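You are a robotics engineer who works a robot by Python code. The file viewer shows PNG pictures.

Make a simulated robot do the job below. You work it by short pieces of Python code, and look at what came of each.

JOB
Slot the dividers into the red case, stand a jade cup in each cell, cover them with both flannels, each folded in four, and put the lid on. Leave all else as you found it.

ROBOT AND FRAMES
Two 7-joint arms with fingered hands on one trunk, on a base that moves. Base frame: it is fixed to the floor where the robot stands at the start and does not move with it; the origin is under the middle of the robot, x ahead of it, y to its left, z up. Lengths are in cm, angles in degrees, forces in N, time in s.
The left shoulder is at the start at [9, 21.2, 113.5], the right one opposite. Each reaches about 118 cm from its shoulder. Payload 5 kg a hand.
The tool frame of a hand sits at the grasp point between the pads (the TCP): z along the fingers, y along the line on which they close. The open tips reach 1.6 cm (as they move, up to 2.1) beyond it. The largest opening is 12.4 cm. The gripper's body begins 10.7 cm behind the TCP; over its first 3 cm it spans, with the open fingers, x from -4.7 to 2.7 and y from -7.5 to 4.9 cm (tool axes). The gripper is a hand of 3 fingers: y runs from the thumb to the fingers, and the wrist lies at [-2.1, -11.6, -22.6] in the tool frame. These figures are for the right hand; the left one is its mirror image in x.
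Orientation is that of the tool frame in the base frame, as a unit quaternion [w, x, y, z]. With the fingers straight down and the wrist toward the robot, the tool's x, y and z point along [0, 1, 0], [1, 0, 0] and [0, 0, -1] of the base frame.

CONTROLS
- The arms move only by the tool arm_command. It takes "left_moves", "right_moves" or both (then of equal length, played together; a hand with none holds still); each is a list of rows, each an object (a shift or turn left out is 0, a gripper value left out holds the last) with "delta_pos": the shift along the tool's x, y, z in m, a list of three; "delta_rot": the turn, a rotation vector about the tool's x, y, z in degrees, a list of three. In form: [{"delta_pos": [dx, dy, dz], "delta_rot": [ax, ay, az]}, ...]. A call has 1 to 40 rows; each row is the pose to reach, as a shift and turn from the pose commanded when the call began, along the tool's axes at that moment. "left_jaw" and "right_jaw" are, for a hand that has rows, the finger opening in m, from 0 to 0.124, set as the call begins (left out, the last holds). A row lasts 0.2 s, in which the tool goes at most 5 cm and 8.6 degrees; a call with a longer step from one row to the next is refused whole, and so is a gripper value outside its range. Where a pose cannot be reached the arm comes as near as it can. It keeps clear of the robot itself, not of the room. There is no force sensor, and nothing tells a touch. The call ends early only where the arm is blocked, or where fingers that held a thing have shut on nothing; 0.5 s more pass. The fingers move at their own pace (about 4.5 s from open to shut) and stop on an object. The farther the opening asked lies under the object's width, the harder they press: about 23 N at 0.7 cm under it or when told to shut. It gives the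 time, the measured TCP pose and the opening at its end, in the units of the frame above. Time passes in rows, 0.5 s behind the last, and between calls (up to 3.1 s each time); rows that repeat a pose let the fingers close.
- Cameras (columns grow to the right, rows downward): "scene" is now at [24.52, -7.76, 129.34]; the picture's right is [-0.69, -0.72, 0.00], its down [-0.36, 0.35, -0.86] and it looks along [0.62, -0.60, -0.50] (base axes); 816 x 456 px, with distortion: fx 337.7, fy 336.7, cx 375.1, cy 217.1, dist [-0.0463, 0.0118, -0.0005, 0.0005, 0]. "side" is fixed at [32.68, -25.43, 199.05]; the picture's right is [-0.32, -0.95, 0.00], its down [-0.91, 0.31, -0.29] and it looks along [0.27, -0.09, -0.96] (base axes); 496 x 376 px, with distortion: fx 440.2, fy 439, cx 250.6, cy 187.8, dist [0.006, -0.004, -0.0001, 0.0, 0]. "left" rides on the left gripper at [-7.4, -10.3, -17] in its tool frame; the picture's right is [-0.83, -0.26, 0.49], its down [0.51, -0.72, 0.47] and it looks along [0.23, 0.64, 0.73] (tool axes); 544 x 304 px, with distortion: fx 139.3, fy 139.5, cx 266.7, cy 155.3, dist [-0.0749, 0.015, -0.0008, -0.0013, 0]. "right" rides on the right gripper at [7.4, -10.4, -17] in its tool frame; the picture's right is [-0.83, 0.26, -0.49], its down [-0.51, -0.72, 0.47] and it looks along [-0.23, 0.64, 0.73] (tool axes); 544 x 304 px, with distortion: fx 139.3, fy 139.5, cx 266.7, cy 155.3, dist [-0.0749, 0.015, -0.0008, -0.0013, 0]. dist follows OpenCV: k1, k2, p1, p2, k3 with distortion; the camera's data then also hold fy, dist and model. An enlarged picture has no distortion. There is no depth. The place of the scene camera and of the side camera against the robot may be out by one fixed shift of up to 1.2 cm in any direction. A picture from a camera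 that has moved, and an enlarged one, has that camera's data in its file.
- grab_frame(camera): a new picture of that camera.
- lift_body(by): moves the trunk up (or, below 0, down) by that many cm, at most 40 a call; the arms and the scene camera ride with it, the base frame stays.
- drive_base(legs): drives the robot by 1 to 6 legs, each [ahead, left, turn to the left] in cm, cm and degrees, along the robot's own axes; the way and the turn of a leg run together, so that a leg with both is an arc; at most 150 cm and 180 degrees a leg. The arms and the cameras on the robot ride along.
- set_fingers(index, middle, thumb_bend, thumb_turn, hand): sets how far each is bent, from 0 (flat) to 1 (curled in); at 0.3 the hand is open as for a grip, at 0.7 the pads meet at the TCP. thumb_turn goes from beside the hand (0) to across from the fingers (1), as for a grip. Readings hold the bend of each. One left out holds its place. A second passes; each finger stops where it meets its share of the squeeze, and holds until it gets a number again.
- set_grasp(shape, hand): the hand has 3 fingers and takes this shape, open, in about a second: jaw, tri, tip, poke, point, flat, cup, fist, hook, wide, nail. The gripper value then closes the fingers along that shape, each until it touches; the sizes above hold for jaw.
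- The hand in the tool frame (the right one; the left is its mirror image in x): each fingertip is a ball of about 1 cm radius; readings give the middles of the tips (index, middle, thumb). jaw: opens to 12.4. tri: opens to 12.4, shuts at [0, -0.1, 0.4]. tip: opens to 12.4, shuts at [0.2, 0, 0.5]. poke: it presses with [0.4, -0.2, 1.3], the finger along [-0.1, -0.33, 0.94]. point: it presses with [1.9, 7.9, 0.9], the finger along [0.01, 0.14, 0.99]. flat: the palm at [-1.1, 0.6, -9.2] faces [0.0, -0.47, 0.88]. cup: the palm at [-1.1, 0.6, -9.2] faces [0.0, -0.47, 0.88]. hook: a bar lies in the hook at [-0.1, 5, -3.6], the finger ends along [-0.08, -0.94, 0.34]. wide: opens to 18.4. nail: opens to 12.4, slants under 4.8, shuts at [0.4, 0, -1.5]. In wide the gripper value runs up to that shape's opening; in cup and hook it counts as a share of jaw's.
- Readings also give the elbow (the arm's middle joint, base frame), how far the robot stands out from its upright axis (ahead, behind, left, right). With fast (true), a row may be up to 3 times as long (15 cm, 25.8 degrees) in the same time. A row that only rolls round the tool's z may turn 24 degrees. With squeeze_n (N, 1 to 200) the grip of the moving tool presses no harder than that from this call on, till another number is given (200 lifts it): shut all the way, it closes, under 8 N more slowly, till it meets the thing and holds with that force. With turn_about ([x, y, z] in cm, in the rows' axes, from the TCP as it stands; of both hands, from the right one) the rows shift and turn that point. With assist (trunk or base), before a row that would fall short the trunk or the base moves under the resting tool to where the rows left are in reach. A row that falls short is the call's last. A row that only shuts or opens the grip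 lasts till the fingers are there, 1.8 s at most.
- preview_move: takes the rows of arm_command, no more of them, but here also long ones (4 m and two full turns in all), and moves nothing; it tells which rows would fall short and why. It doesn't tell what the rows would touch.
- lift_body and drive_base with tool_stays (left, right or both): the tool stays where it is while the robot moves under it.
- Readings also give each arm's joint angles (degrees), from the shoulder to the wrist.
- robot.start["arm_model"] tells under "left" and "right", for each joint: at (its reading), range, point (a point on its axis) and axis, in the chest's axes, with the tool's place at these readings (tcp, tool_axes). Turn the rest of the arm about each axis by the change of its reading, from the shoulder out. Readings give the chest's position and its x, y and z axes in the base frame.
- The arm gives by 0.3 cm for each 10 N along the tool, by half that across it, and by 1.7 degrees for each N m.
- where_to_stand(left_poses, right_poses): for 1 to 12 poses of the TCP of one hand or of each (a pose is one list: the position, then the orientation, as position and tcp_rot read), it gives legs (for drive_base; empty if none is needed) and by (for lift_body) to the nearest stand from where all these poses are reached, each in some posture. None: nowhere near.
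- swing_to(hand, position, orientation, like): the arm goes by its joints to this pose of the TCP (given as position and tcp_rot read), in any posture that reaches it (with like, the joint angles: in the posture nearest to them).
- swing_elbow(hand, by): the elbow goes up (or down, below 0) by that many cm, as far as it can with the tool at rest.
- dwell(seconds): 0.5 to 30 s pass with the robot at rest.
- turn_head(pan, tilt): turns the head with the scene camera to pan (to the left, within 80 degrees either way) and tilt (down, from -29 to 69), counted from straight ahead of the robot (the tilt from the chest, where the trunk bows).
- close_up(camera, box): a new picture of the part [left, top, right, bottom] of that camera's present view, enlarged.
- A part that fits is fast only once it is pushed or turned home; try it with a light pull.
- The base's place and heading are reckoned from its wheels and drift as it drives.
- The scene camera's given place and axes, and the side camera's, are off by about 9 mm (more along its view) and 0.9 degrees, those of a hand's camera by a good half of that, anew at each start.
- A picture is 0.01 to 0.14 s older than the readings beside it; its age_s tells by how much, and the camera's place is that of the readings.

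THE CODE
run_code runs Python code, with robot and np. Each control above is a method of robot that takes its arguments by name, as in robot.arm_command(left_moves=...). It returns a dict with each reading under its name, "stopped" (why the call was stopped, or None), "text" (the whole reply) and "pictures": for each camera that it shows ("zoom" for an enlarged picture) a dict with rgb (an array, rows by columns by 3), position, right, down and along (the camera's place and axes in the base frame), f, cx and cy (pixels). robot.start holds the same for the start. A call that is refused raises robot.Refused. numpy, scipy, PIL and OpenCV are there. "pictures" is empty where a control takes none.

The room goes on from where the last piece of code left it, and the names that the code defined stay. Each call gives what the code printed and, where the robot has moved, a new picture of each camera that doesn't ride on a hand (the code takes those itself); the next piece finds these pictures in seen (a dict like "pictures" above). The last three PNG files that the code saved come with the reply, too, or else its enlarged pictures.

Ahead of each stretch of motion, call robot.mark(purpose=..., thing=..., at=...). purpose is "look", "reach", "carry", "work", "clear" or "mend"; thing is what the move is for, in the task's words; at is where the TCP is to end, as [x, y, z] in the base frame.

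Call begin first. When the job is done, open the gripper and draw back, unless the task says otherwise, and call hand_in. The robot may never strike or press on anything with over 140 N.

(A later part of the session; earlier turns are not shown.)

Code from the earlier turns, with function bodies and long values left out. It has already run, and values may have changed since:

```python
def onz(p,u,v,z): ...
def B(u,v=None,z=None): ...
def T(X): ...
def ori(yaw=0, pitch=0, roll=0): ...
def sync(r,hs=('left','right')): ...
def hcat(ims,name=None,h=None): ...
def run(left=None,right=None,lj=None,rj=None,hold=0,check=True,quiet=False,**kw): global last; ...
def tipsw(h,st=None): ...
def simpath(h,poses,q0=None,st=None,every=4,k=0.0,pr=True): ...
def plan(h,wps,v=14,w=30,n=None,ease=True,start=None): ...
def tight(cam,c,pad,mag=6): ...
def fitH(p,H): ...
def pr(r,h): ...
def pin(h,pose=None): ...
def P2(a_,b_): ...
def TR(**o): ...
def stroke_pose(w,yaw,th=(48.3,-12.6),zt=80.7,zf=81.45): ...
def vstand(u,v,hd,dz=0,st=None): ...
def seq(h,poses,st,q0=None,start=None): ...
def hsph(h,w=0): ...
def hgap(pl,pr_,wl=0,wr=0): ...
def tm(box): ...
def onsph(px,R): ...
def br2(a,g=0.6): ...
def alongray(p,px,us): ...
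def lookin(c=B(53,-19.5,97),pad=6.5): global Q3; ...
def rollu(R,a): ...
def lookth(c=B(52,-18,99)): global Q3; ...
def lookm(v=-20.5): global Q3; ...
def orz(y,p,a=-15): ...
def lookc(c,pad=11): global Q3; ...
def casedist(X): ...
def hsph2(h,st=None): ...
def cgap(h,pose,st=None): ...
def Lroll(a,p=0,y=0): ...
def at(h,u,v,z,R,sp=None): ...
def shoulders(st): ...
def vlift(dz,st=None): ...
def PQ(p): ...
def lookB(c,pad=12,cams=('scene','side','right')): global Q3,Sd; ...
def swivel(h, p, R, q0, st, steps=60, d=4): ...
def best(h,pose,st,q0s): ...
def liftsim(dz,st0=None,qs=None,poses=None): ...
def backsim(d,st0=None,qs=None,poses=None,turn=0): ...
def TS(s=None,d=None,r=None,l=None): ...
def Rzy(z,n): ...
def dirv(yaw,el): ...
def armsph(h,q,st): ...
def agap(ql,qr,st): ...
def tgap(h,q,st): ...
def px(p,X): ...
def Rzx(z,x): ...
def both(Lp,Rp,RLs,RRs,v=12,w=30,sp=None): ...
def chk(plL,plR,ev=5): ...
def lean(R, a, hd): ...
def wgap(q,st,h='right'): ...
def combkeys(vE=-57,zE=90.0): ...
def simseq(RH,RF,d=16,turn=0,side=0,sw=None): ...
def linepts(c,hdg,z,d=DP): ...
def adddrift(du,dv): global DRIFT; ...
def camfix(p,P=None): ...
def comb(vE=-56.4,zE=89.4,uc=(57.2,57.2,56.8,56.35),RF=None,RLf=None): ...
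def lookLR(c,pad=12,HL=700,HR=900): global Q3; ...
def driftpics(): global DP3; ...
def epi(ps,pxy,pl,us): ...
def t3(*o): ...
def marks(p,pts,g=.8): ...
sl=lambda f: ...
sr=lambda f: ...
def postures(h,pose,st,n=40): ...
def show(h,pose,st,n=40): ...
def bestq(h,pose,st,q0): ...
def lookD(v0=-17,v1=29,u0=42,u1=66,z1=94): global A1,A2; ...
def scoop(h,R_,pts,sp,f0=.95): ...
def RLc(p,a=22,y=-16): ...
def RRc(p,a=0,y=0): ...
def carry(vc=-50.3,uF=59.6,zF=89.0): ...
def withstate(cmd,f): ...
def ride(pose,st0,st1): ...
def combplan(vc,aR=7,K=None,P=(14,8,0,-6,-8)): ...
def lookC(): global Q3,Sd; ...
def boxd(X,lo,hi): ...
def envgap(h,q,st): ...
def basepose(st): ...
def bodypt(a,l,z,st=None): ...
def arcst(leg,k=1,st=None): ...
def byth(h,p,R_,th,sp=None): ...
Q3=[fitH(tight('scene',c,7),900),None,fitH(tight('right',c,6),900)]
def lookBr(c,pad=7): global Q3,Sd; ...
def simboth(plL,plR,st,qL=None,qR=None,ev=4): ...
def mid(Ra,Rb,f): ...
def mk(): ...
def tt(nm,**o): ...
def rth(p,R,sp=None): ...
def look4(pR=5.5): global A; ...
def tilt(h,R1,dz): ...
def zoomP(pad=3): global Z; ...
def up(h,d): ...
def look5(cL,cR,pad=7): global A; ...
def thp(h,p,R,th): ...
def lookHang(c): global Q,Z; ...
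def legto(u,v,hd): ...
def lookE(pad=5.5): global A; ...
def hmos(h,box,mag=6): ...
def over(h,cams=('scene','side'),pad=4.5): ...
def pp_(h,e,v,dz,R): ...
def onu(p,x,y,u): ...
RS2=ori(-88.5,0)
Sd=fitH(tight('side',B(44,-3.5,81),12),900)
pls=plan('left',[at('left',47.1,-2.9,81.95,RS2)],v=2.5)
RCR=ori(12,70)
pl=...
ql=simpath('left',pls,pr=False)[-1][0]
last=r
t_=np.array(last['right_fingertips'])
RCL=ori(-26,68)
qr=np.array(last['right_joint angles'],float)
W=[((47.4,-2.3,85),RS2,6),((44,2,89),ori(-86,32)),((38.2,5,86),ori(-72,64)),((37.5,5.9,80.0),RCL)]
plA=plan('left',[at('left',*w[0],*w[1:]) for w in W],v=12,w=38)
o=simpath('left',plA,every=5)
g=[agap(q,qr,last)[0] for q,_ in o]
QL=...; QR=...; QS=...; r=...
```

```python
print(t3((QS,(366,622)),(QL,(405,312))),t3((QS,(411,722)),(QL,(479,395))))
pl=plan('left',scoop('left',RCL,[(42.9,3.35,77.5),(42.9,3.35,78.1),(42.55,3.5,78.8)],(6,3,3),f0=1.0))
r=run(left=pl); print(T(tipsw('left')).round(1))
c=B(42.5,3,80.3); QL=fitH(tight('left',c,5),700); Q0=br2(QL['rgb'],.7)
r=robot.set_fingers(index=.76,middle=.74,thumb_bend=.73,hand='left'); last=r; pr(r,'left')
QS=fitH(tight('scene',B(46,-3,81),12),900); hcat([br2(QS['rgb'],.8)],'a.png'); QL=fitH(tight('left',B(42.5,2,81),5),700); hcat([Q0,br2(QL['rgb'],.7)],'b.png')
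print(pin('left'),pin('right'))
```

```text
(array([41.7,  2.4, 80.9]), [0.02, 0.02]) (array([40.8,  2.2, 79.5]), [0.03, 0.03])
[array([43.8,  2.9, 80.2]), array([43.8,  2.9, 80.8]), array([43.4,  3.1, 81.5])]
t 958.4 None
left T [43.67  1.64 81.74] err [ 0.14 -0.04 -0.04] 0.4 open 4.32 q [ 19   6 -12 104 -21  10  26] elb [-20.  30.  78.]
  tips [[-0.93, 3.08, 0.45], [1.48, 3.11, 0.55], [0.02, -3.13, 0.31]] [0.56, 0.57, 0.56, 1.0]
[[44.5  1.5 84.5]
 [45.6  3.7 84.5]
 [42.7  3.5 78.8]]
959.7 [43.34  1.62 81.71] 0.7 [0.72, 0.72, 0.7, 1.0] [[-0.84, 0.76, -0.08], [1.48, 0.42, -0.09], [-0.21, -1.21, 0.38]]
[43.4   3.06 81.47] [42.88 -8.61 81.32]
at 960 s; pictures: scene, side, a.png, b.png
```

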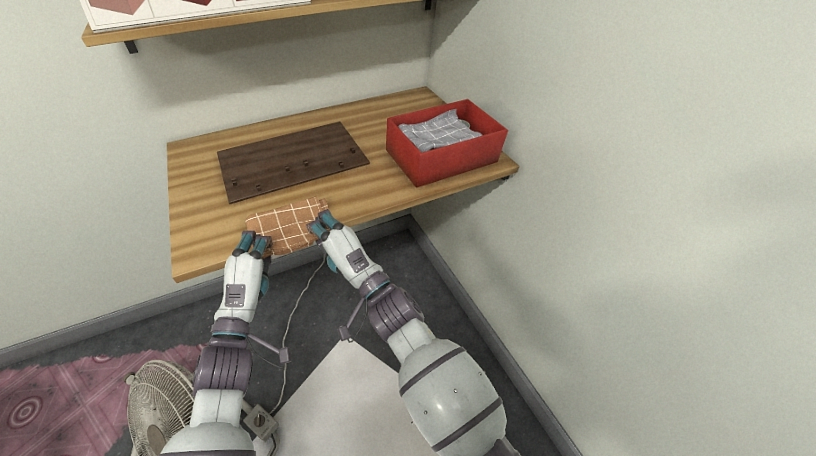

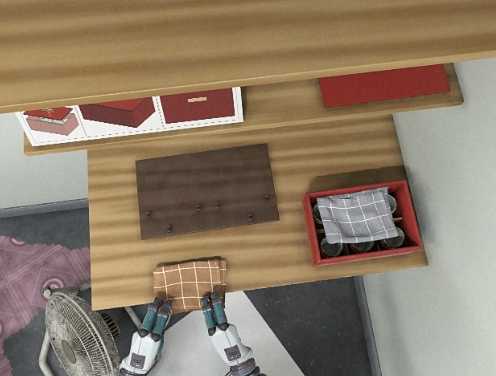

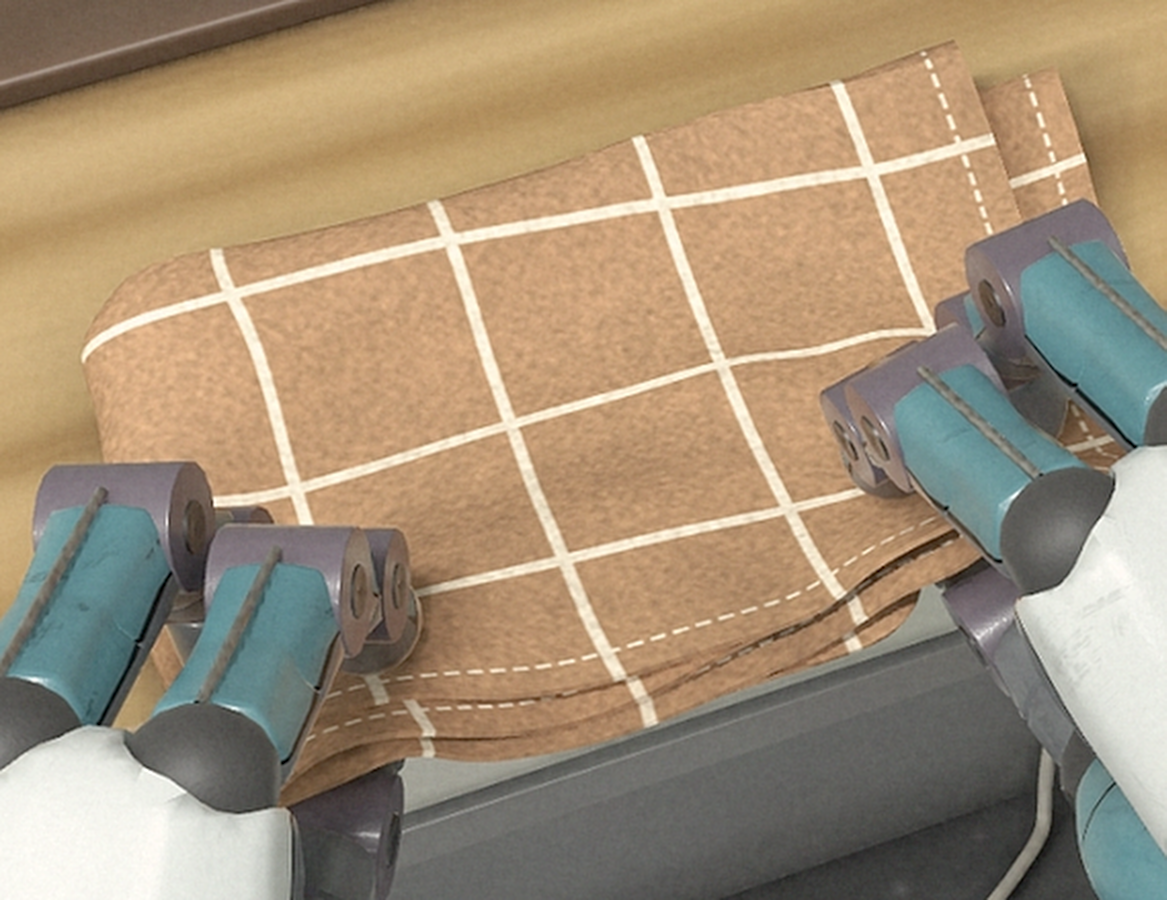

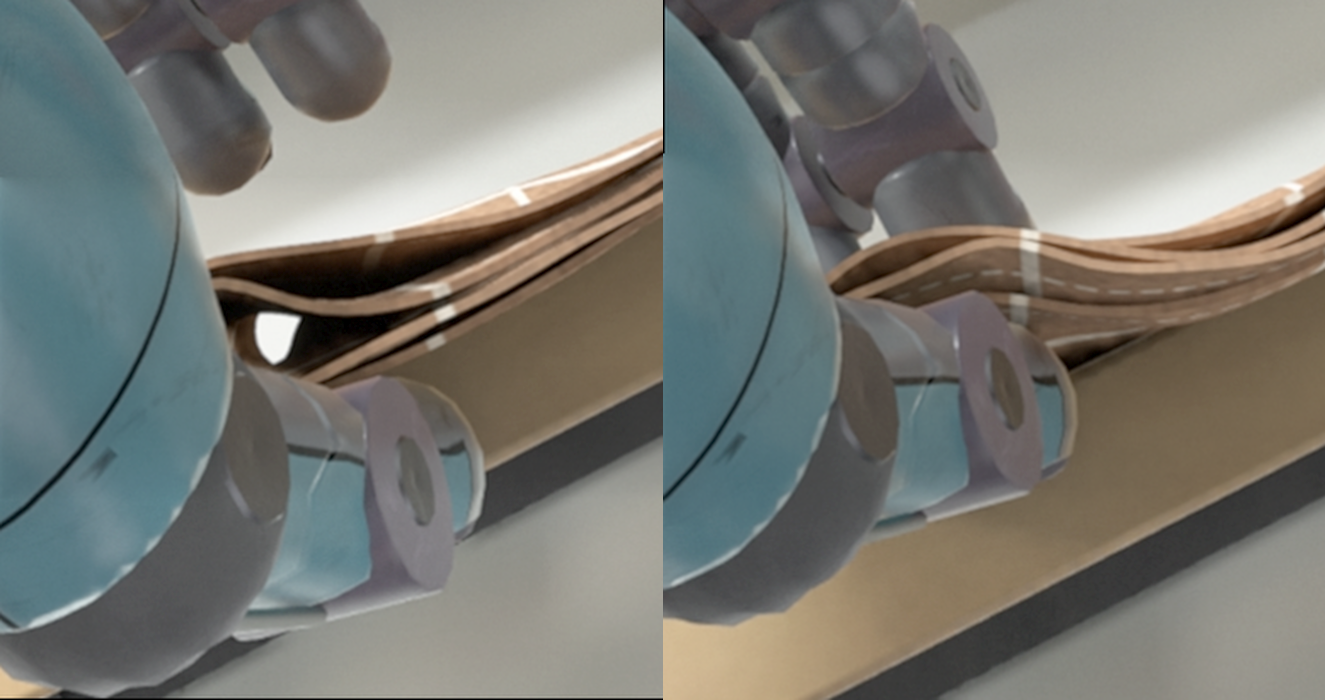

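```python
DS=11.7
Kl=[(44.5,-2.8,86),(44,-3.5,93),(42,-6,99.5),(41,-9,105)]
pL0,pR0=both([(u,v+DS/2,z) for u,v,z in Kl],[(u,v-DS/2,z) for u,v,z in Kl],[RLc(55,5,-25),RLc(35,14,-22),RLc(22,19,-15),RLc(18,20,-13)],[RRc(56,-3,11),RRc(36,-6,7),RRc(22,-4,6),RRc(18,-4,8)],sp=[7,9,9,9],w=25)
chk(pL0,pR0,8)
ql1=simpath('left',pL0,pr=False)[-1][0]; qr1=simpath('right',pR0,pr=False)[-1][0]
vc=-49.5
K=[(47,vc+3,105.2),(49.3,vc,104.5),(49.3,vc,97.6),(52.5,vc,96.3),(56.3,vc,93.6),(58.6,vc,91.3)]; P_=(16,14,12,6,0,-6)
def layplan(K,P_,sp,aR=7): return both([(u,v+DS/2,z) for u,v,z in K],[(u,v-DS/2,z) for u,v,z in K],[RLc(p,24+aR,-16) for p in P_],[RRc(p,aR,0) for p in P_],sp=sp,w=25)
for leg in ([8.6,0,-20],[12,0,-20]):
    st=arcst(leg); cm={'left':ride(pL0[-1],last,st),'right':ride(pR0[-1],last,st)}; print(leg,np.round(basepose(st),1),pin('left',cm['left']),pin('right',cm['right']),[wgap(qr1,arcst(leg,k)) for k in (0,.5,1)])
    a,b=withstate(cm,lambda: layplan(K,P_,[10,8,6,6,6,5])); ol,orr=simboth(a,b,st,ql1,qr1,ev=8); print(min(cgap('right',p)[0] for p in b),min(cgap('left',p)[0] for p in a))
```

```text
7 [45.  1. 91.] [ 31  21 -22 120  -4 -36  35] m 24 e 0.0 elb [-8. 40. 81.] wr [24. 14. 97.]
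   15 [ 42.  -3. 103.] [ 51  14 -24 128   9 -82  40] m 16 e 0.0 elb [ 5. 32. 85.] wr [ 24.   9. 117.]
   18 [ 41.  -5. 105.] [ 54  12 -25 128   9 -87  41] m 16 e 0.0 elb [ 8. 30. 86.] wr [ 24.   7. 120.]
   7 [ 45. -11.  91.] [ 39  27 -29 118  -4 -39  39] m 26 e 0.0 elb [-15. -38.  84.] wr [ 21. -17.  99.]
   15 [ 42. -15. 103.] [ 61  34 -29 124  29 -79  33] m 20 e 0.0 elb [ -3. -45.  94.] wr [ 24. -21. 121.]
   18 [ 42. -17. 106.] [ 63  35 -27 124  33 -81  32] m 20 e 0.0 elb [ -2. -46.  96.] wr [ 24. -23. 123.]
n 19 dist [11.7, 11.7, 11.7, 11.7, 11.7, 11.7, 11.7, 11.7, 11.7, 11.7]
agap (3.3, (8, 8)) tab 0.1 -0.1 case (24.1, 14, 46.1)
every row is in reach
left fingertips at the last pose, as now bent (base frame): [[40.1, -14.0, 105.8], [40.8, -11.9, 105.0], [38.7, -13.1, 104.5]]
right fingertips at the last pose, as now bent (base frame): [[38.3, -24.2, 105.8], [37.8, -26.6, 105.7], [36.4
[8.6, 0, -20] [-20.4   3.3 -28.2] [ 41.32 -29.03 105.  ] [ 37.15 -40.03 105.  ] [15.4, 10.6, 6.8]
   7 [ 46. -40. 105.] [ 57   1 -28 115  -9 -81  53] m 24 e 0.0 elb [20.  5. 87.] wr [ 31. -24. 118.]
   15 [ 50. -45. 100.] [ 57  -2 -28 103 -11 -73  57] m 21 e 0.0 elb [19.  3. 87.] wr [ 35. -29. 113.]
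   23 [ 56. -45.  95.] [ 62   1 -24  90   5 -70  51] m 24 e 0.0 elb [23.  3. 90.] wr [ 45. -29. 111.]
   29 [ 59. -45.  91.] [ 66   2 -22  81  14 -69  45] m 25 e 0.0 elb [25.  3. 92.] wr [ 51. -29. 109.]
   7 [ 46. -52. 106.] [ 73  35 -30 104  43 -72  10] m 40 e 0.0 elb [ -9. -57. 101.] wr [ 28. -52. 124.]
   15 [ 50. -57. 100.] [ 76  33 -33  91  46 -68  -1] m 47 e 0.0 elb [ -7. -56. 102.] wr [ 34. -57. 120.]
   23 [ 56. -57.  95.] [ 83  24 -39  72  44 -71  -4] m 44 e 0.0 elb [  2. -53. 104.] wr [ 44. -57. 117.]
   29 [ 59. -57.  92.] [ 89  17 -42  57  43 -72  -8] m 40 e 0.0 elb [  7. -50. 107.] wr [ 50. -56. 115.]
left {'case': -1.1, 'sh1': 15.4, 'lid': 18.0, 'sh2': 34.7, 'wall': 21.9, 'back': 30.2} marg 17
right {'case': -1.1, 'sh1': 14.4, 'lid': 17.0, 'sh2': 30.1, 'wall': 4.6, 'back': 30.5} marg 20
agap (2.6, (8, 8))
1.8 1.6
[12, 0, -20] [-17.2   2.2 -28.2] [ 44.53 -30.09 105.  ] [ 40.36 -41.09 105.  ] [15.4, 10.2, 5.8]
   7 [ 47. -42. 105.] [ 55  -1 -30 116 -14 -82  57] m 22 e 0.0 elb [21.  3. 86.] wr [ 31. -26. 118.]
   15 [ 50. -45.  98.] [ 54  -1 -30 107 -12 -74  58] m 22 e 0.0 elb [20.  3. 85.] wr [ 35. -29. 112.]
   23 [ 57. -45.  93.] [ 61   2 -24  92   8 -72  50] m 25 e 0.0 elb [26.  3. 89.] wr [ 47. -29. 110.]
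   27 [ 59. -45.  91.] [ 63   2 -22  87  13 -72  47] m 25 e 0.0 elb [27.  3. 90.] wr [ 51. -29. 109.]
   7 [ 47. -54. 106.] [ 72  37 -30 105  46 -72   7] m 39 e 0.0 elb [ -8. -59. 101.] wr [ 30. -54. 124.]
   15 [ 50. -57.  98.] [ 71  36 -32  96  45 -68   1] m 47 e 0.0 elb [ -7. -58. 100.] wr [ 34. -57. 118.]
   23 [ 58. -57.  94.] [ 82  25 -40  74  43 -74  -3] m 41 e 0.0 elb [  4. -54. 104.] wr [ 47. -57. 116.]
   27 [ 59. -57.  92.] [ 85  21 -42  66  43 -75  -4] m 40 e 0.0 elb [  7. -52. 105.] wr [ 50. -56. 115.]
left {'case': -1.1, 'sh1': 15.4, 'lid': 18.0, 'sh2': 34.7, 'wall': 21.9, 'back': 30.2} marg 17
right {'case': -1.1, 'sh1': 14.4, 'lid': 17.0, 'sh2': 30.1, 'wall': 3.8, 'back': 30.5} marg 20
agap (2.5, (8, 8))
1.8 1.6
at 960 s; pictures: scene, side
```

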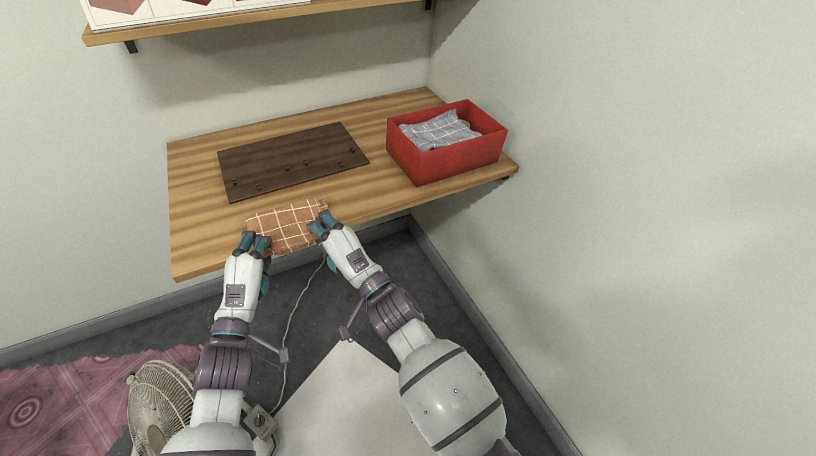

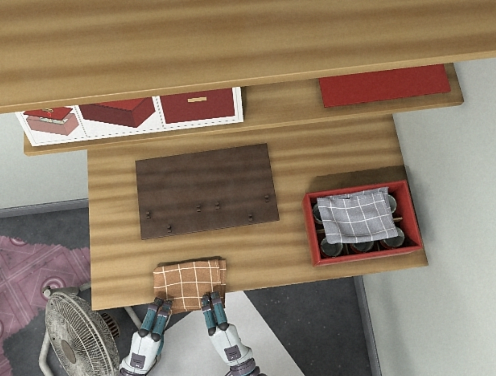

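```python
robot.mark(purpose='carry',thing='folded brown flannel',at=[float(x) for x in B(58.6,-49.5,91.3).round(1)])
r=run(left=pL0,right=pR0)
if r and not r['stopped'] and r['left_opening']>0.5 and r['right_opening']>0.5:
    r=robot.drive_base(legs=[[8.6,0,-20]]); last=r; sync(r); print(r['stopped'],np.round(basepose(r),1),pin('left'),pin('right'))
    driftpics()
    c=B(*((pin('left')+pin('right'))/2+[0,0,-5])); QS=fitH(tight('scene',c,12),900); hcat([br2(QS['rgb'],.8)],'b.png'); QL=fitH(tight('left',c,11),800); hcat([br2(QL['rgb'],.7)[:,:1900]],'c.png')
```

```text
t 964.0 None
left T [ 41.53  -4.58 105.18] err [ 0.11 -0.05 -0.07] 0.2 open 0.69 q [ 54  12 -25 127   9 -87  41] elb [ 8. 30. 86.]
  tips [[-0.7, 0.37, -0.1], [1.54, 0.24, -0.32], [-0.16, -1.6, 0.48]] [0.73, 0.73, 0.7, 1.0]
right T [ 41.5  -16.66 105.55] err [-0.03  0.08 -0.03] 0.2 open 0.68 q [ 62  34 -27 124  33 -82  32] elb [ -2. -46.  96.]
  tips [[0.93, 0.34, -0.2], [-1.51, 0.26, -0.1], [0.03, -1.6, 0.38]] [0.73, 0.73, 0.69, 1.0]
None [-20.2   3.4 -28.5] [ 41.35 -29.26 104.93] [ 37.09 -40.07 104.91]
[322. 182.] [379. 254.] [363. 386.]
at 966 s; pictures: scene, side, a.png, b.png, c.png
```

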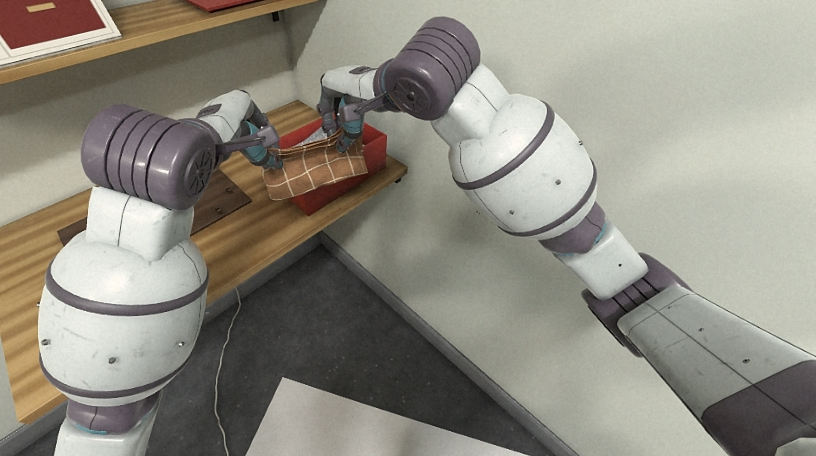

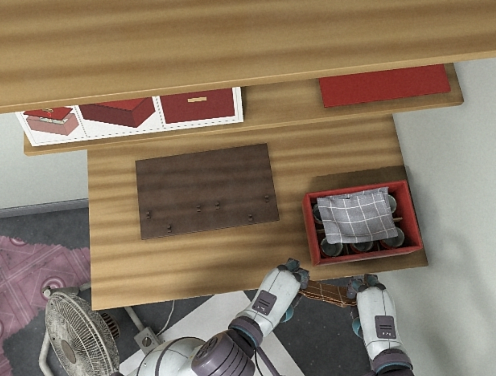

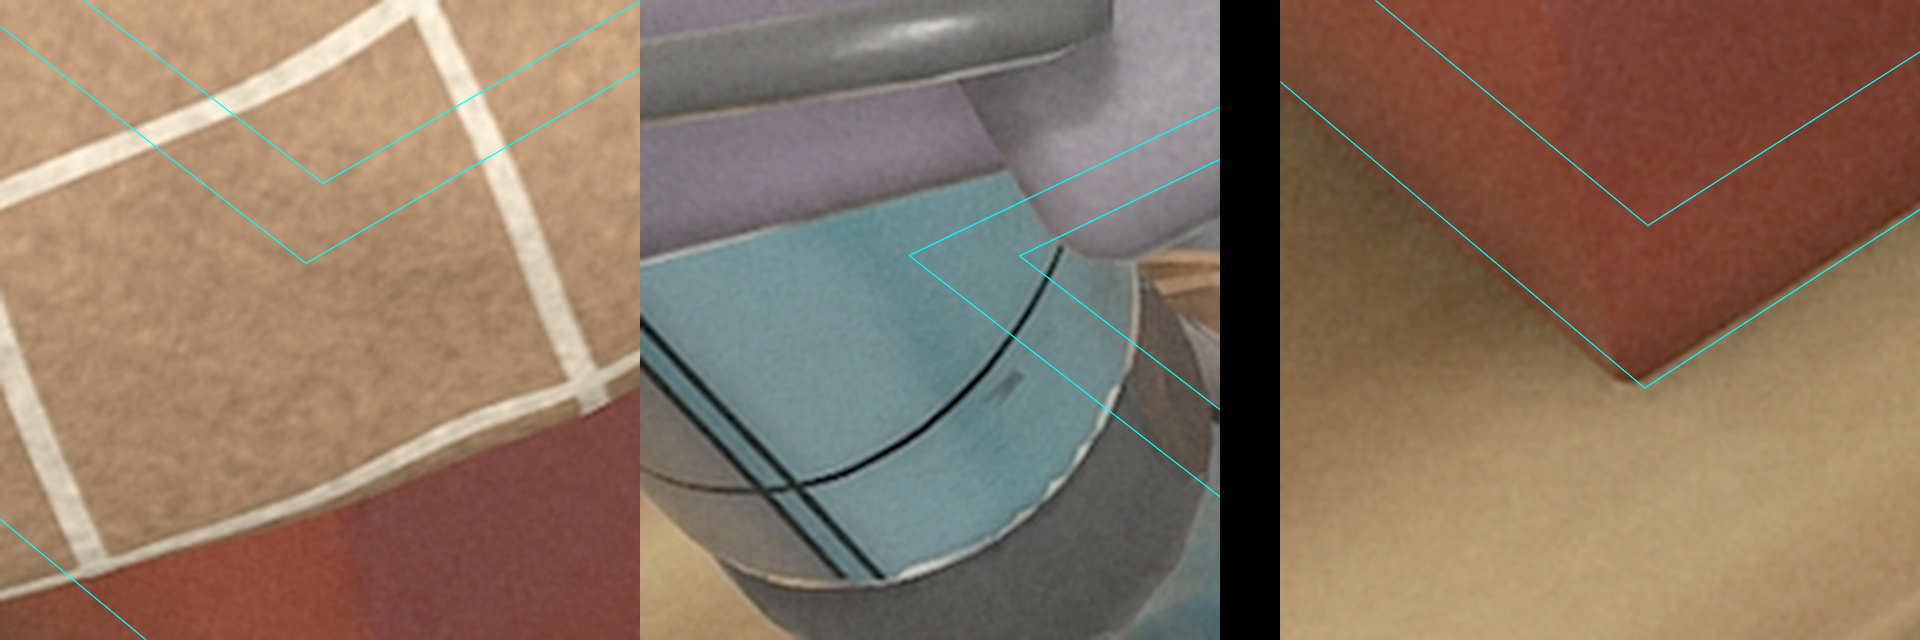

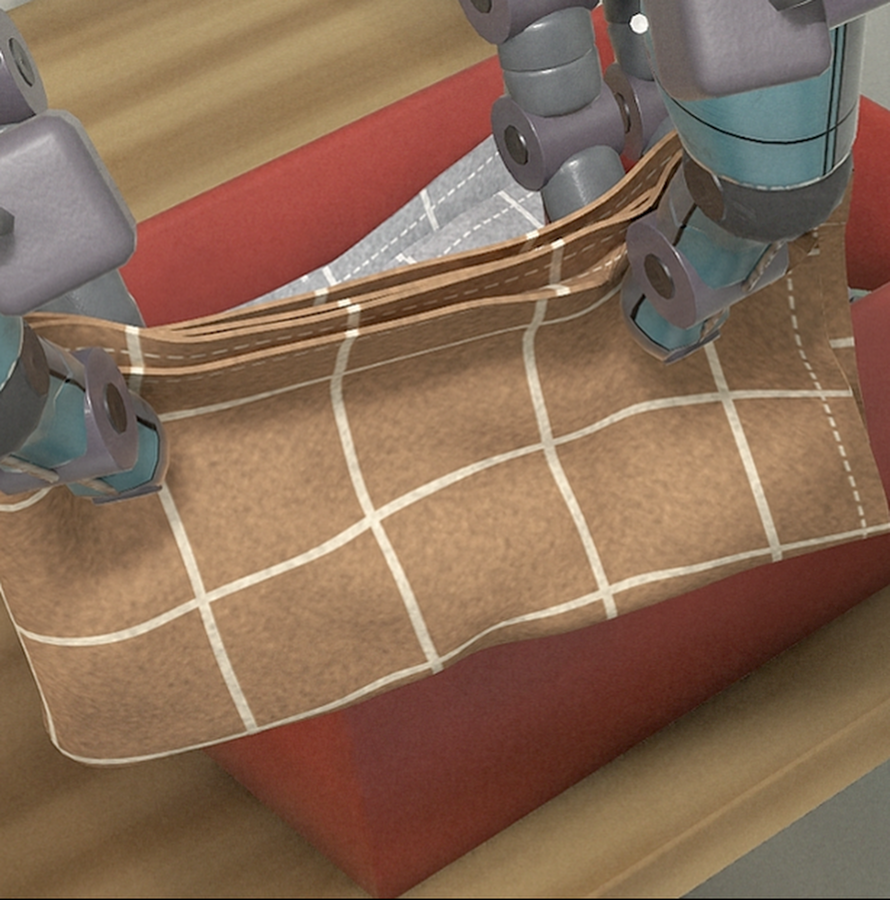

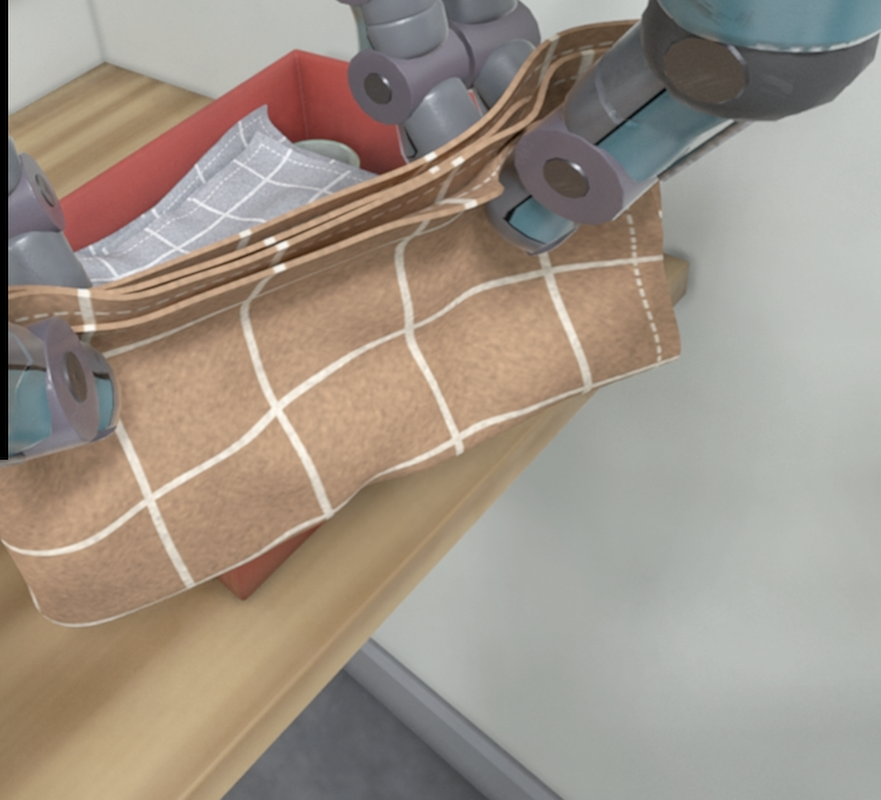

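```python
import inspect
DS=11.7; vc=-49.5
K=[(47,vc+3,105.2),(49.3,vc,104.5)]; P_=(16,14)
plL,plR=layplan(K,P_,[10,8])
robot.mark(purpose='carry',thing='folded brown flannel',at=[float(x) for x in B(49.3,vc-DS/2,104.5)])
r=run(left=plL,right=plR)
lookC()
```

```text
t 969.4 None
left T [ 49.72 -45.08 104.78] err [-0.01 -0.09  0.05] 0.3 open 0.7 q [ 71  12 -44 104  -2 -79  76] elb [30.  8. 95.]
  tips [[-0.7, 0.37, -0.1], [1.54, 0.24, -0.32], [-0.16, -1.6, 0.48]] [0.73, 0.73, 0.7, 1.0]
right T [ 49.84 -57.18 105.09] err [-0.02  0.04  0.03] 0.2 open 0.68 q [ 78  33 -31  92  47 -70  -1] elb [ -6. -57. 103.]
  tips [[0.93, 0.34, -0.2], [-1.51, 0.26, -0.1], [0.12, -1.65, 0.41]] [0.73, 0.73, 0.7, 1.0]
at 970 s; pictures: scene, side, a.png, b.png, c.png
```

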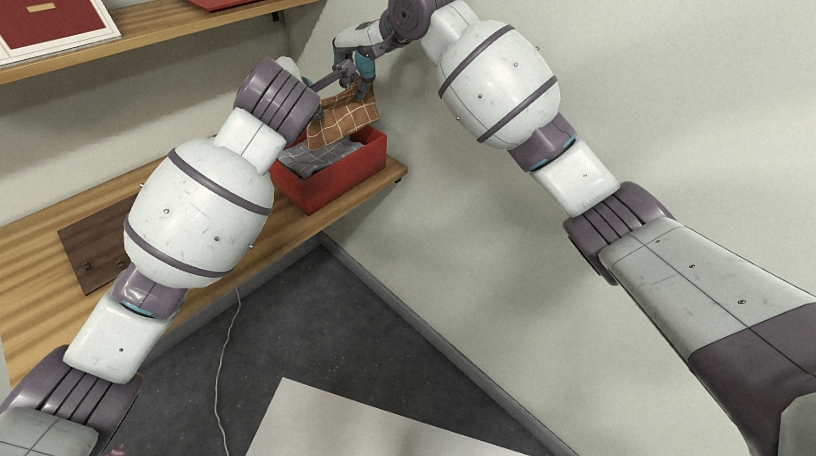

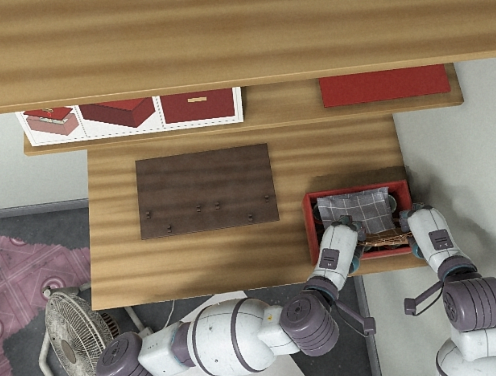

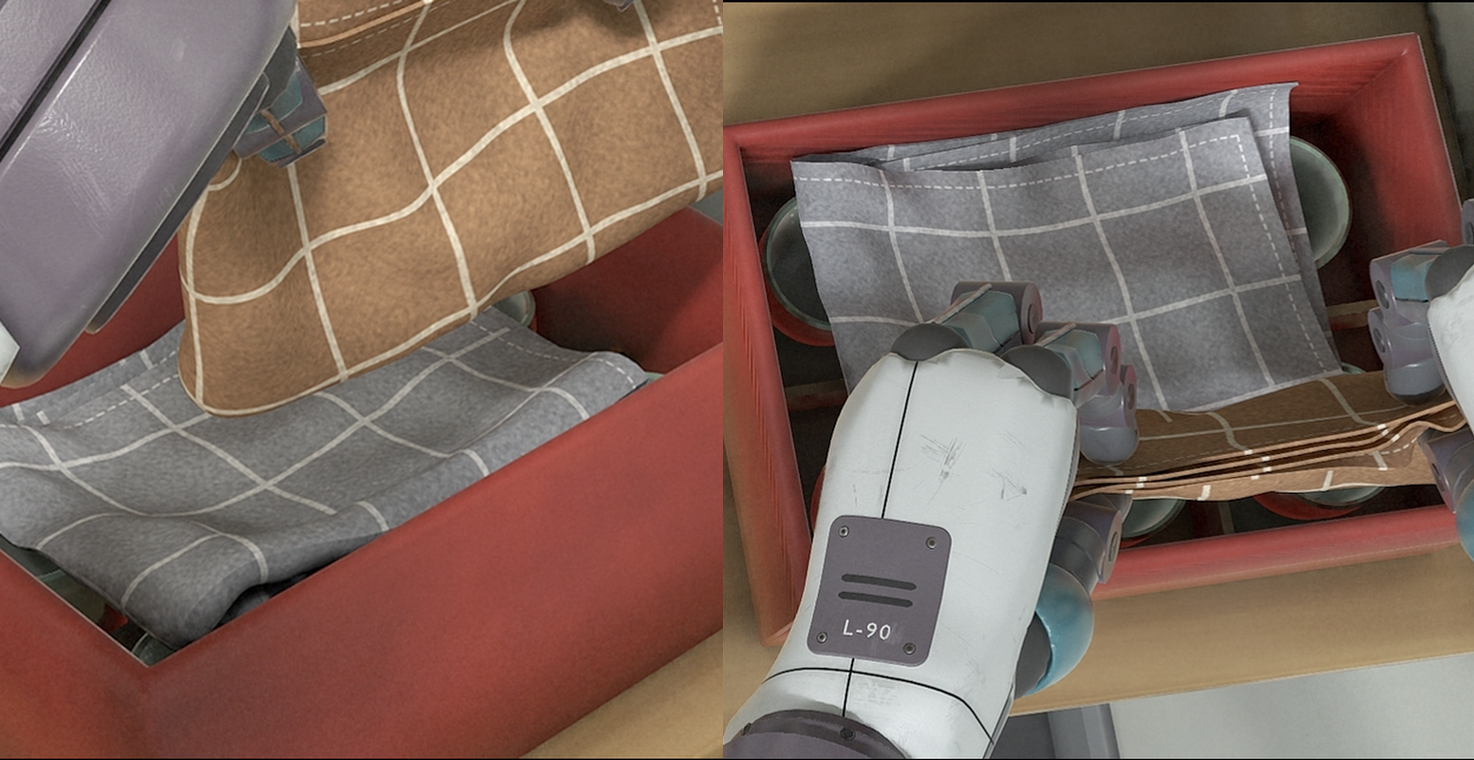

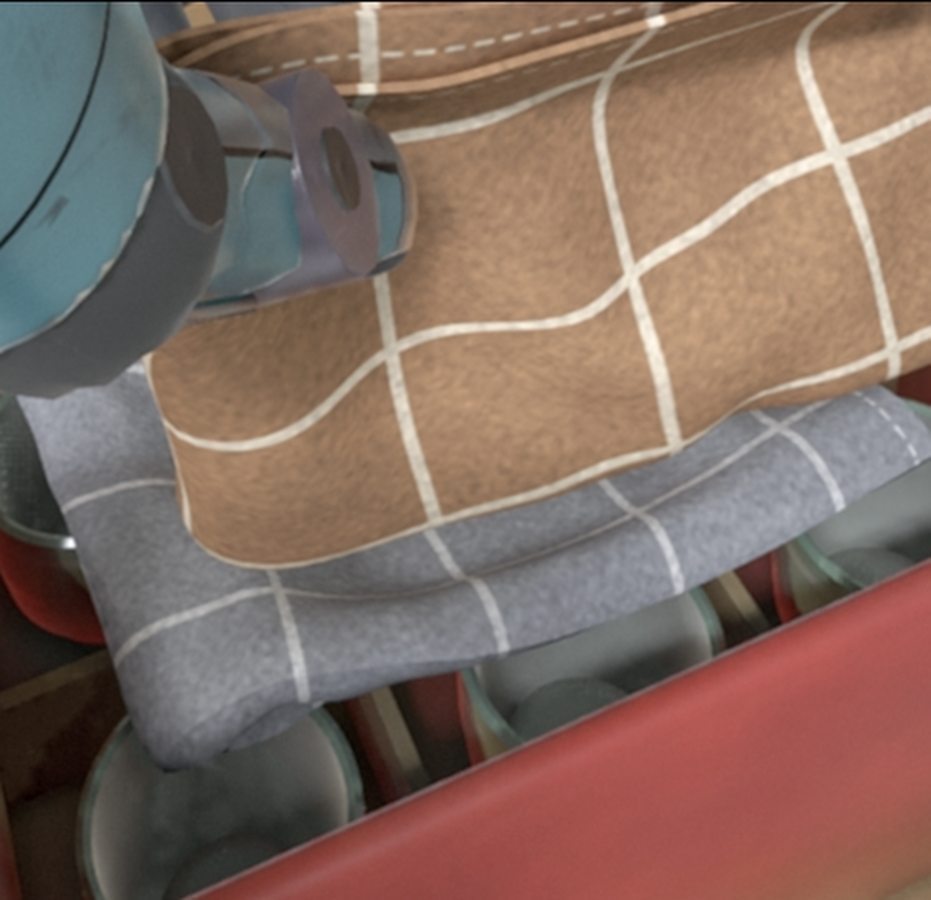

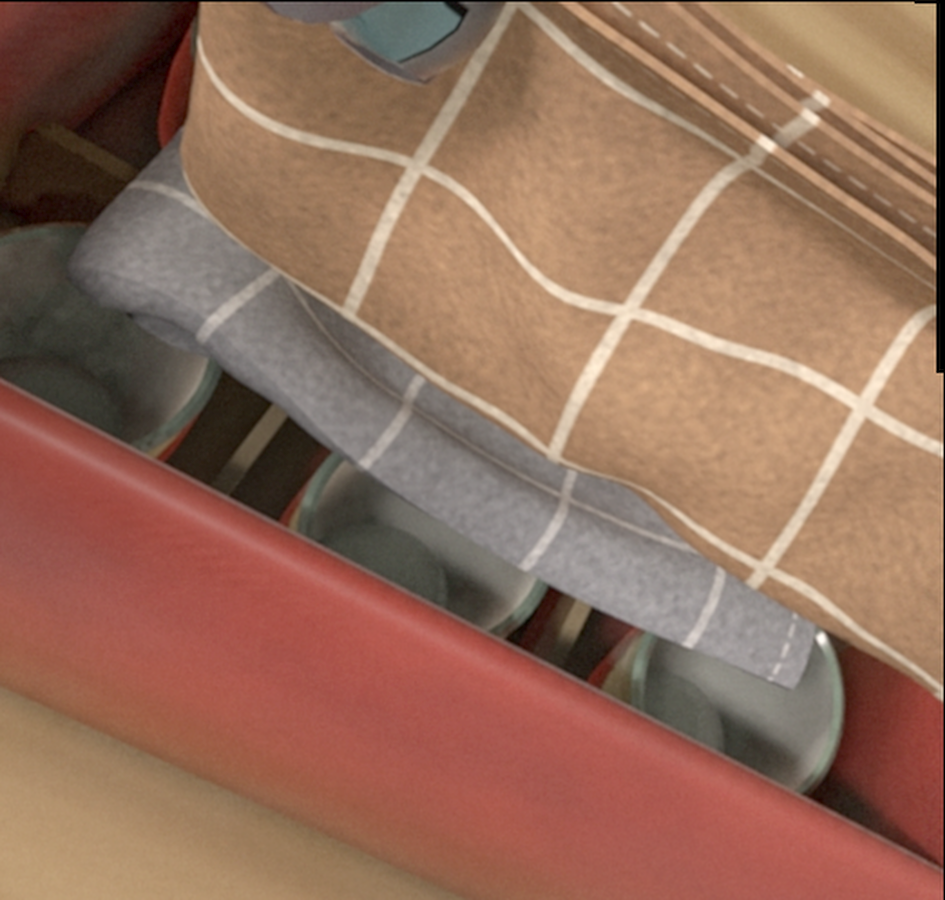

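```python
s=800/760
for nm,L_,R_,S_ in (('b1',(433,520),(350,312),(343,378)),('b2',(675,447),(556,457),(473,315)),('b3',(893,352),(765,570),(588,237)),('m1',(390,352),(417,167),(307,245)),('m2',(632,277),(627,312),(434,187)),('m3',(838,155),(860,402),(538,103))):
    print(nm,t3((Q3[1],L_),(Q3[2],R_),(Q3[0],(S_[0]*s,S_[1]*s))))
print(pin('left'),pin('right'))
```

```text
b1 (array([ 49. , -45.6,  95.2]), [0.09, 0.04, 0.12])
b2 (array([ 48.4, -49.7,  95.5]), [0.1, 0.05, 0.15])
b3 (array([ 47.9, -53.6,  96.5]), [0.09, 0.08, 0.16])
m1 (array([ 49.1, -45. ,  99.4]), [0.11, 0.09, 0.2])
m2 (array([ 48.5, -48.8,  99.8]), [0.08, 0.06, 0.14])
m3 (array([ 48.6, -52.6, 100.6]), [0.09, 0.04, 0.1])
[ 49.3  -43.65 104.5 ] [ 49.3  -55.35 104.5 ]
at 970 s; pictures: none, as the robot has not moved
```

```python
W0=int(round(Q3[0]['rgb'].shape[1]*760/800)); print(W0,Sd['rgb'].shape)
s=800/760
for xy in ((1140,410),(1200,412),(1270,398),(1345,373),(1380,372)):
    x=(xy[0]-W0)*s;y=xy[1]*s
    print(xy,[T(onz(camfix(Sd),x,y,z)).round(1) for z in (95,98)])
for xy in ((1140,480),(1250,465),(1380,440),(1140,497),(1250,497),(1420,478)):
    x=(xy[0]-W0)*s;y=xy[1]*s
    print(xy,[T(onz(camfix(Sd),x,y,z)).round(1) for z in (100,105.5)])
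for _ in range(3): robot.grab_frame(camera='side')
c=B(50,-50,99)
A_=fitH(tight('scene',c,13),900);B_=fitH(tight('right',c,12),900);C_=fitH(tight('left',c,12),900)
hcat([br2(A_['rgb'],.8)],'a.png');hcat([br2(B_['rgb'],.8)[:,:1900]],'b.png');hcat([br2(C_['rgb'],.8)[:,:1900]],'c.png')
```

```text
724 (800, 791, 3)
(1140, 410) [array([ 52.8, -48.7,  95. ]), array([ 52.4, -47.8,  98. ])]
(1200, 412) [array([ 52.5, -50.7,  95. ]), array([ 52.1, -49.8,  98. ])]
(1270, 398) [array([ 52.6, -53.2,  95. ]), array([ 52.2, -52.2,  98. ])]
(1345, 373) [array([ 53.2, -55.9,  95. ]), array([ 52.7, -54.9,  98. ])]
(1380, 372) [array([ 53. , -57.1,  95. ]), array([ 52.6, -56. ,  98. ])]
(1140, 480) [array([ 49.8, -46.7, 100. ]), array([ 49.2, -45.2, 105.5])]
(1250, 465) [array([ 49.9, -50.4, 100. ]), array([ 49.2, -48.6, 105.5])]
(1380, 440) [array([ 50.1, -54.8, 100. ]), array([ 49.4, -52.7, 105.5])]
(1140, 497) [array([ 49.3, -46.6, 100. ]), array([ 48.7, -45. , 105.5])]
(1250, 497) [array([ 48.8, -50.2, 100. ]), array([ 48.2, -48.4, 105.5])]
(1420, 478) [array([ 48.7, -55.8, 100. ]), array([ 48.1, -53.7, 105.5])]
at 970 s; pictures: a.png, b.png, c.png
```

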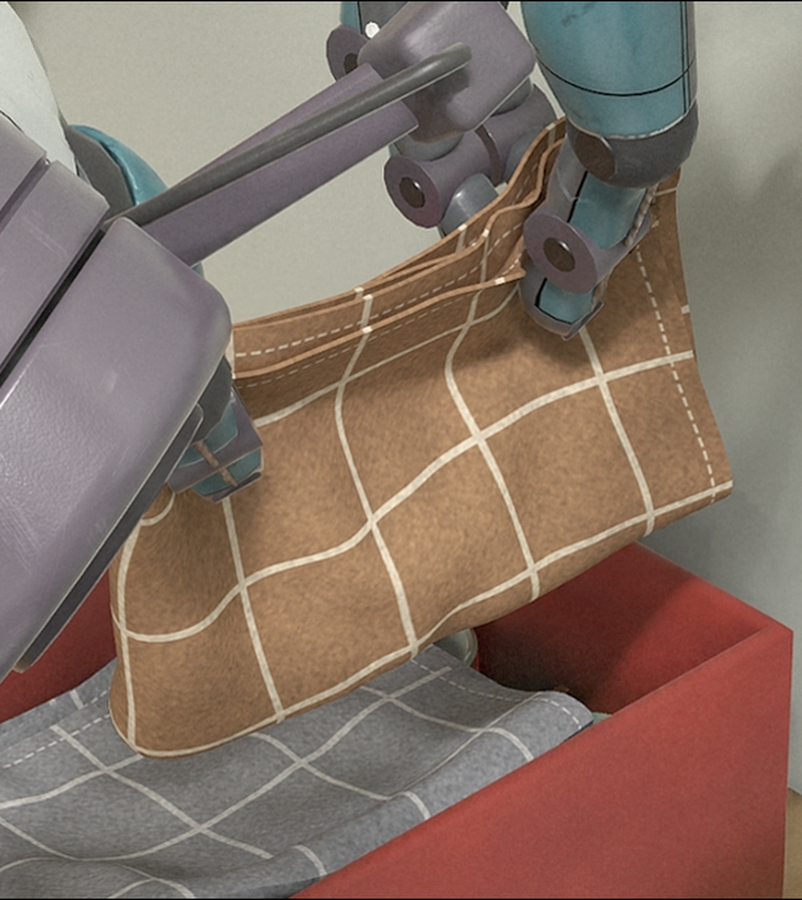

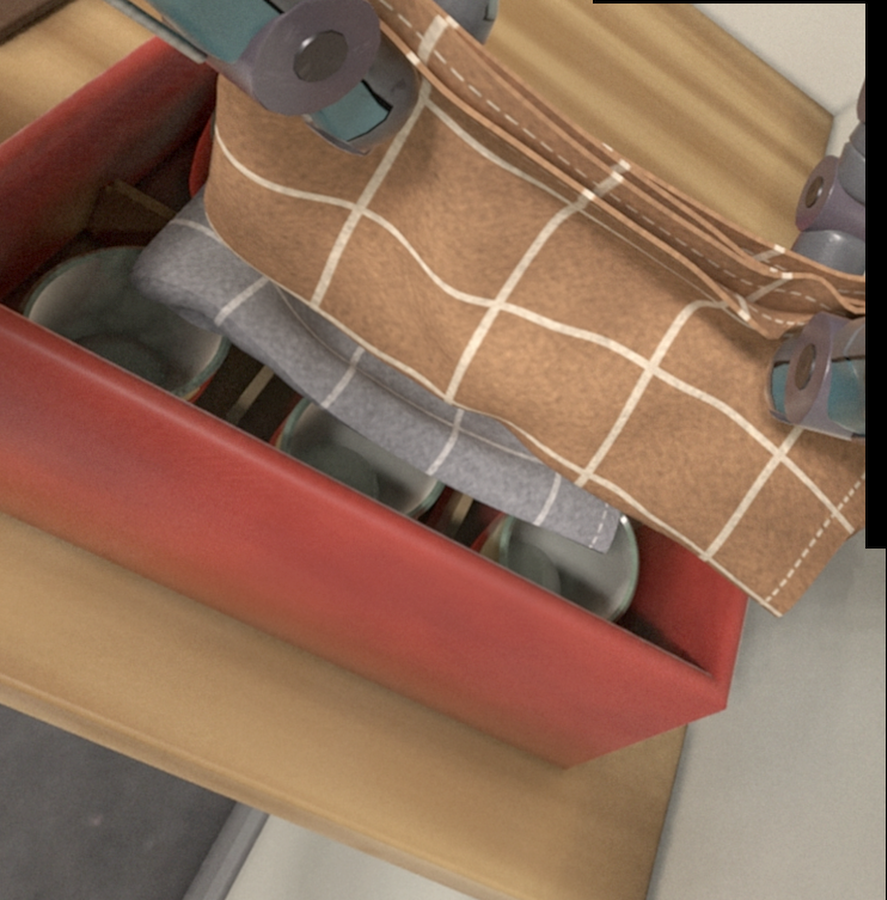

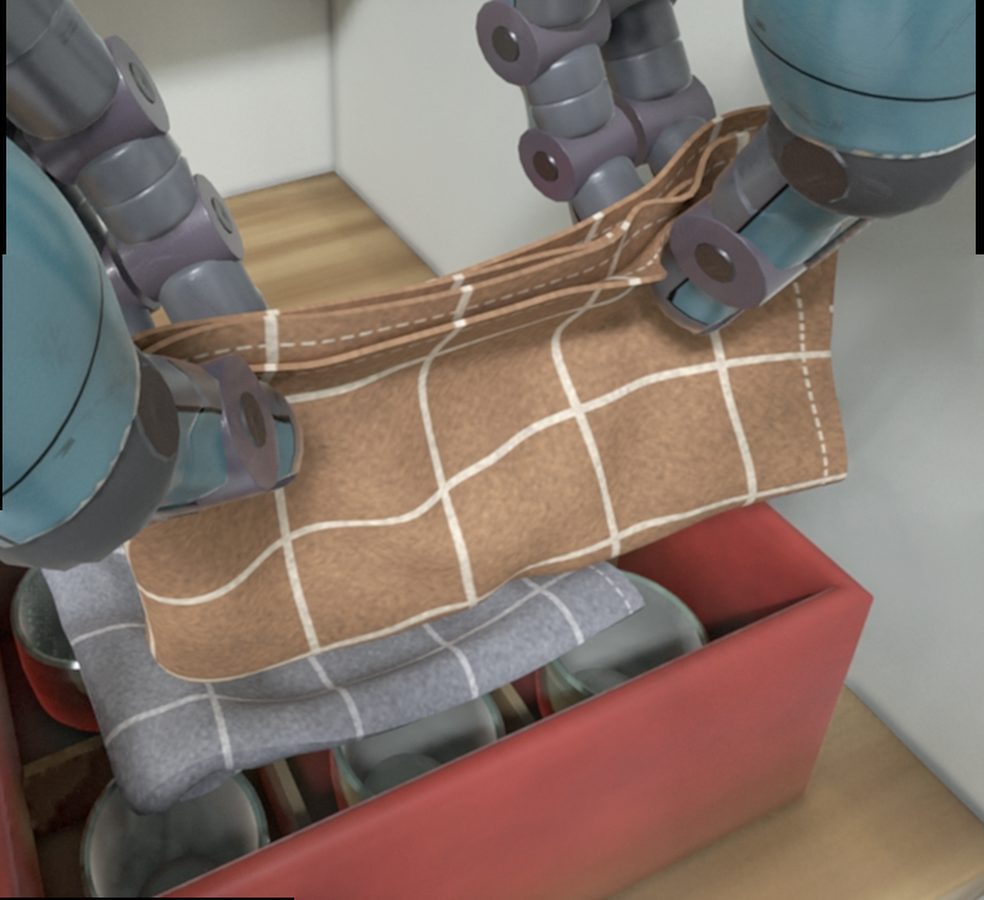

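```python
print('Rcorner',t3((A_,(731,487)),(B_,(781,613)),(C_,(845,477))))
print('b4',t3((A_,(652,513)),(B_,(708,555)),(C_,(752,497))))
print('b3',t3((A_,(533,570)),(B_,(587,473)),(C_,(615,540))))
print('b2',t3((A_,(415,648)),(B_,(450,400)),(C_,(472,602))))
print('b1',t3((A_,(280,718)),(B_,(317,305)),(C_,(314,652))))
print('Lcorner',t3((A_,(135,752)),(C_,(160,665)),(B_,(210,228))))
print('Rmid',t3((A_,(692,355)),(C_,(830,355)),(B_,(851,530))))
print('case corner',t3((A_,(792,630)),(C_,(872,597)),(B_,(726,708))), 'expected',(56.08-8.99,-49.86-13.2,90.98))
```

```text
Rcorner (array([ 46.9, -60.2,  96.7]), [0.12, 0.09, 0.08])
b4 (array([ 47.3, -57.5,  96.9]), [0.09, 0.08, 0.07])
b3 (array([ 47.8, -53.5,  96.6]), [0.12, 0.06, 0.08])
b2 (array([ 48.2, -49.6,  95.8]), [0.12, 0.06, 0.07])
b1 (array([ 49. , -45.6,  95.1]), [0.12, 0.03, 0.11])
Lcorner (array([ 50.1, -42.1,  95. ]), [0.5, 0.13, 0.62])
Rmid (array([ 47.4, -59.1, 100.9]), [0.09, 0.05, 0.08])
case corner (array([ 46.4, -62.5,  91.2]), [0.12, 0.06, 0.11]) expected (47.089999999999996, -63.06, 90.98)
at 970 s; pictures: none, as the robot has not moved
```

```python
vc=-49.0
K=[(50.4,vc,102.6),(50.4,vc,97.7)]; P_=(14,12)
plL,plR=layplan(K,P_,[6,6])
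robot.mark(purpose='carry',thing='folded brown flannel',at=[float(x) for x in B(50.4,vc-DS/2,97.7)])
r=run(left=plL,right=plR)
lookC()
```

```text
t 972.0 None
left T [ 50.85 -44.5   97.93] err [ 0.01 -0.    0.01] 0.3 open 0.7 q [ 67  14 -45 101  -2 -72  77] elb [29. 11. 92.]
  tips [[-0.7, 0.37, -0.1], [1.54, 0.24, -0.32], [-0.16, -1.6, 0.48]] [0.73, 0.73, 0.7, 1.0]
right T [ 50.98 -56.62  98.26] err [0.01 0.1  0.  ] 0.4 open 0.68 q [ 75  31 -33  89  44 -67  -1] elb [ -6. -55. 101.]
  tips [[0.93, 0.34, -0.2], [-1.51, 0.26, -0.1], [0.12, -1.65, 0.41]] [0.73, 0.73, 0.7, 1.0]
at 972 s; pictures: scene, side, a.png, b.png, c.png
```

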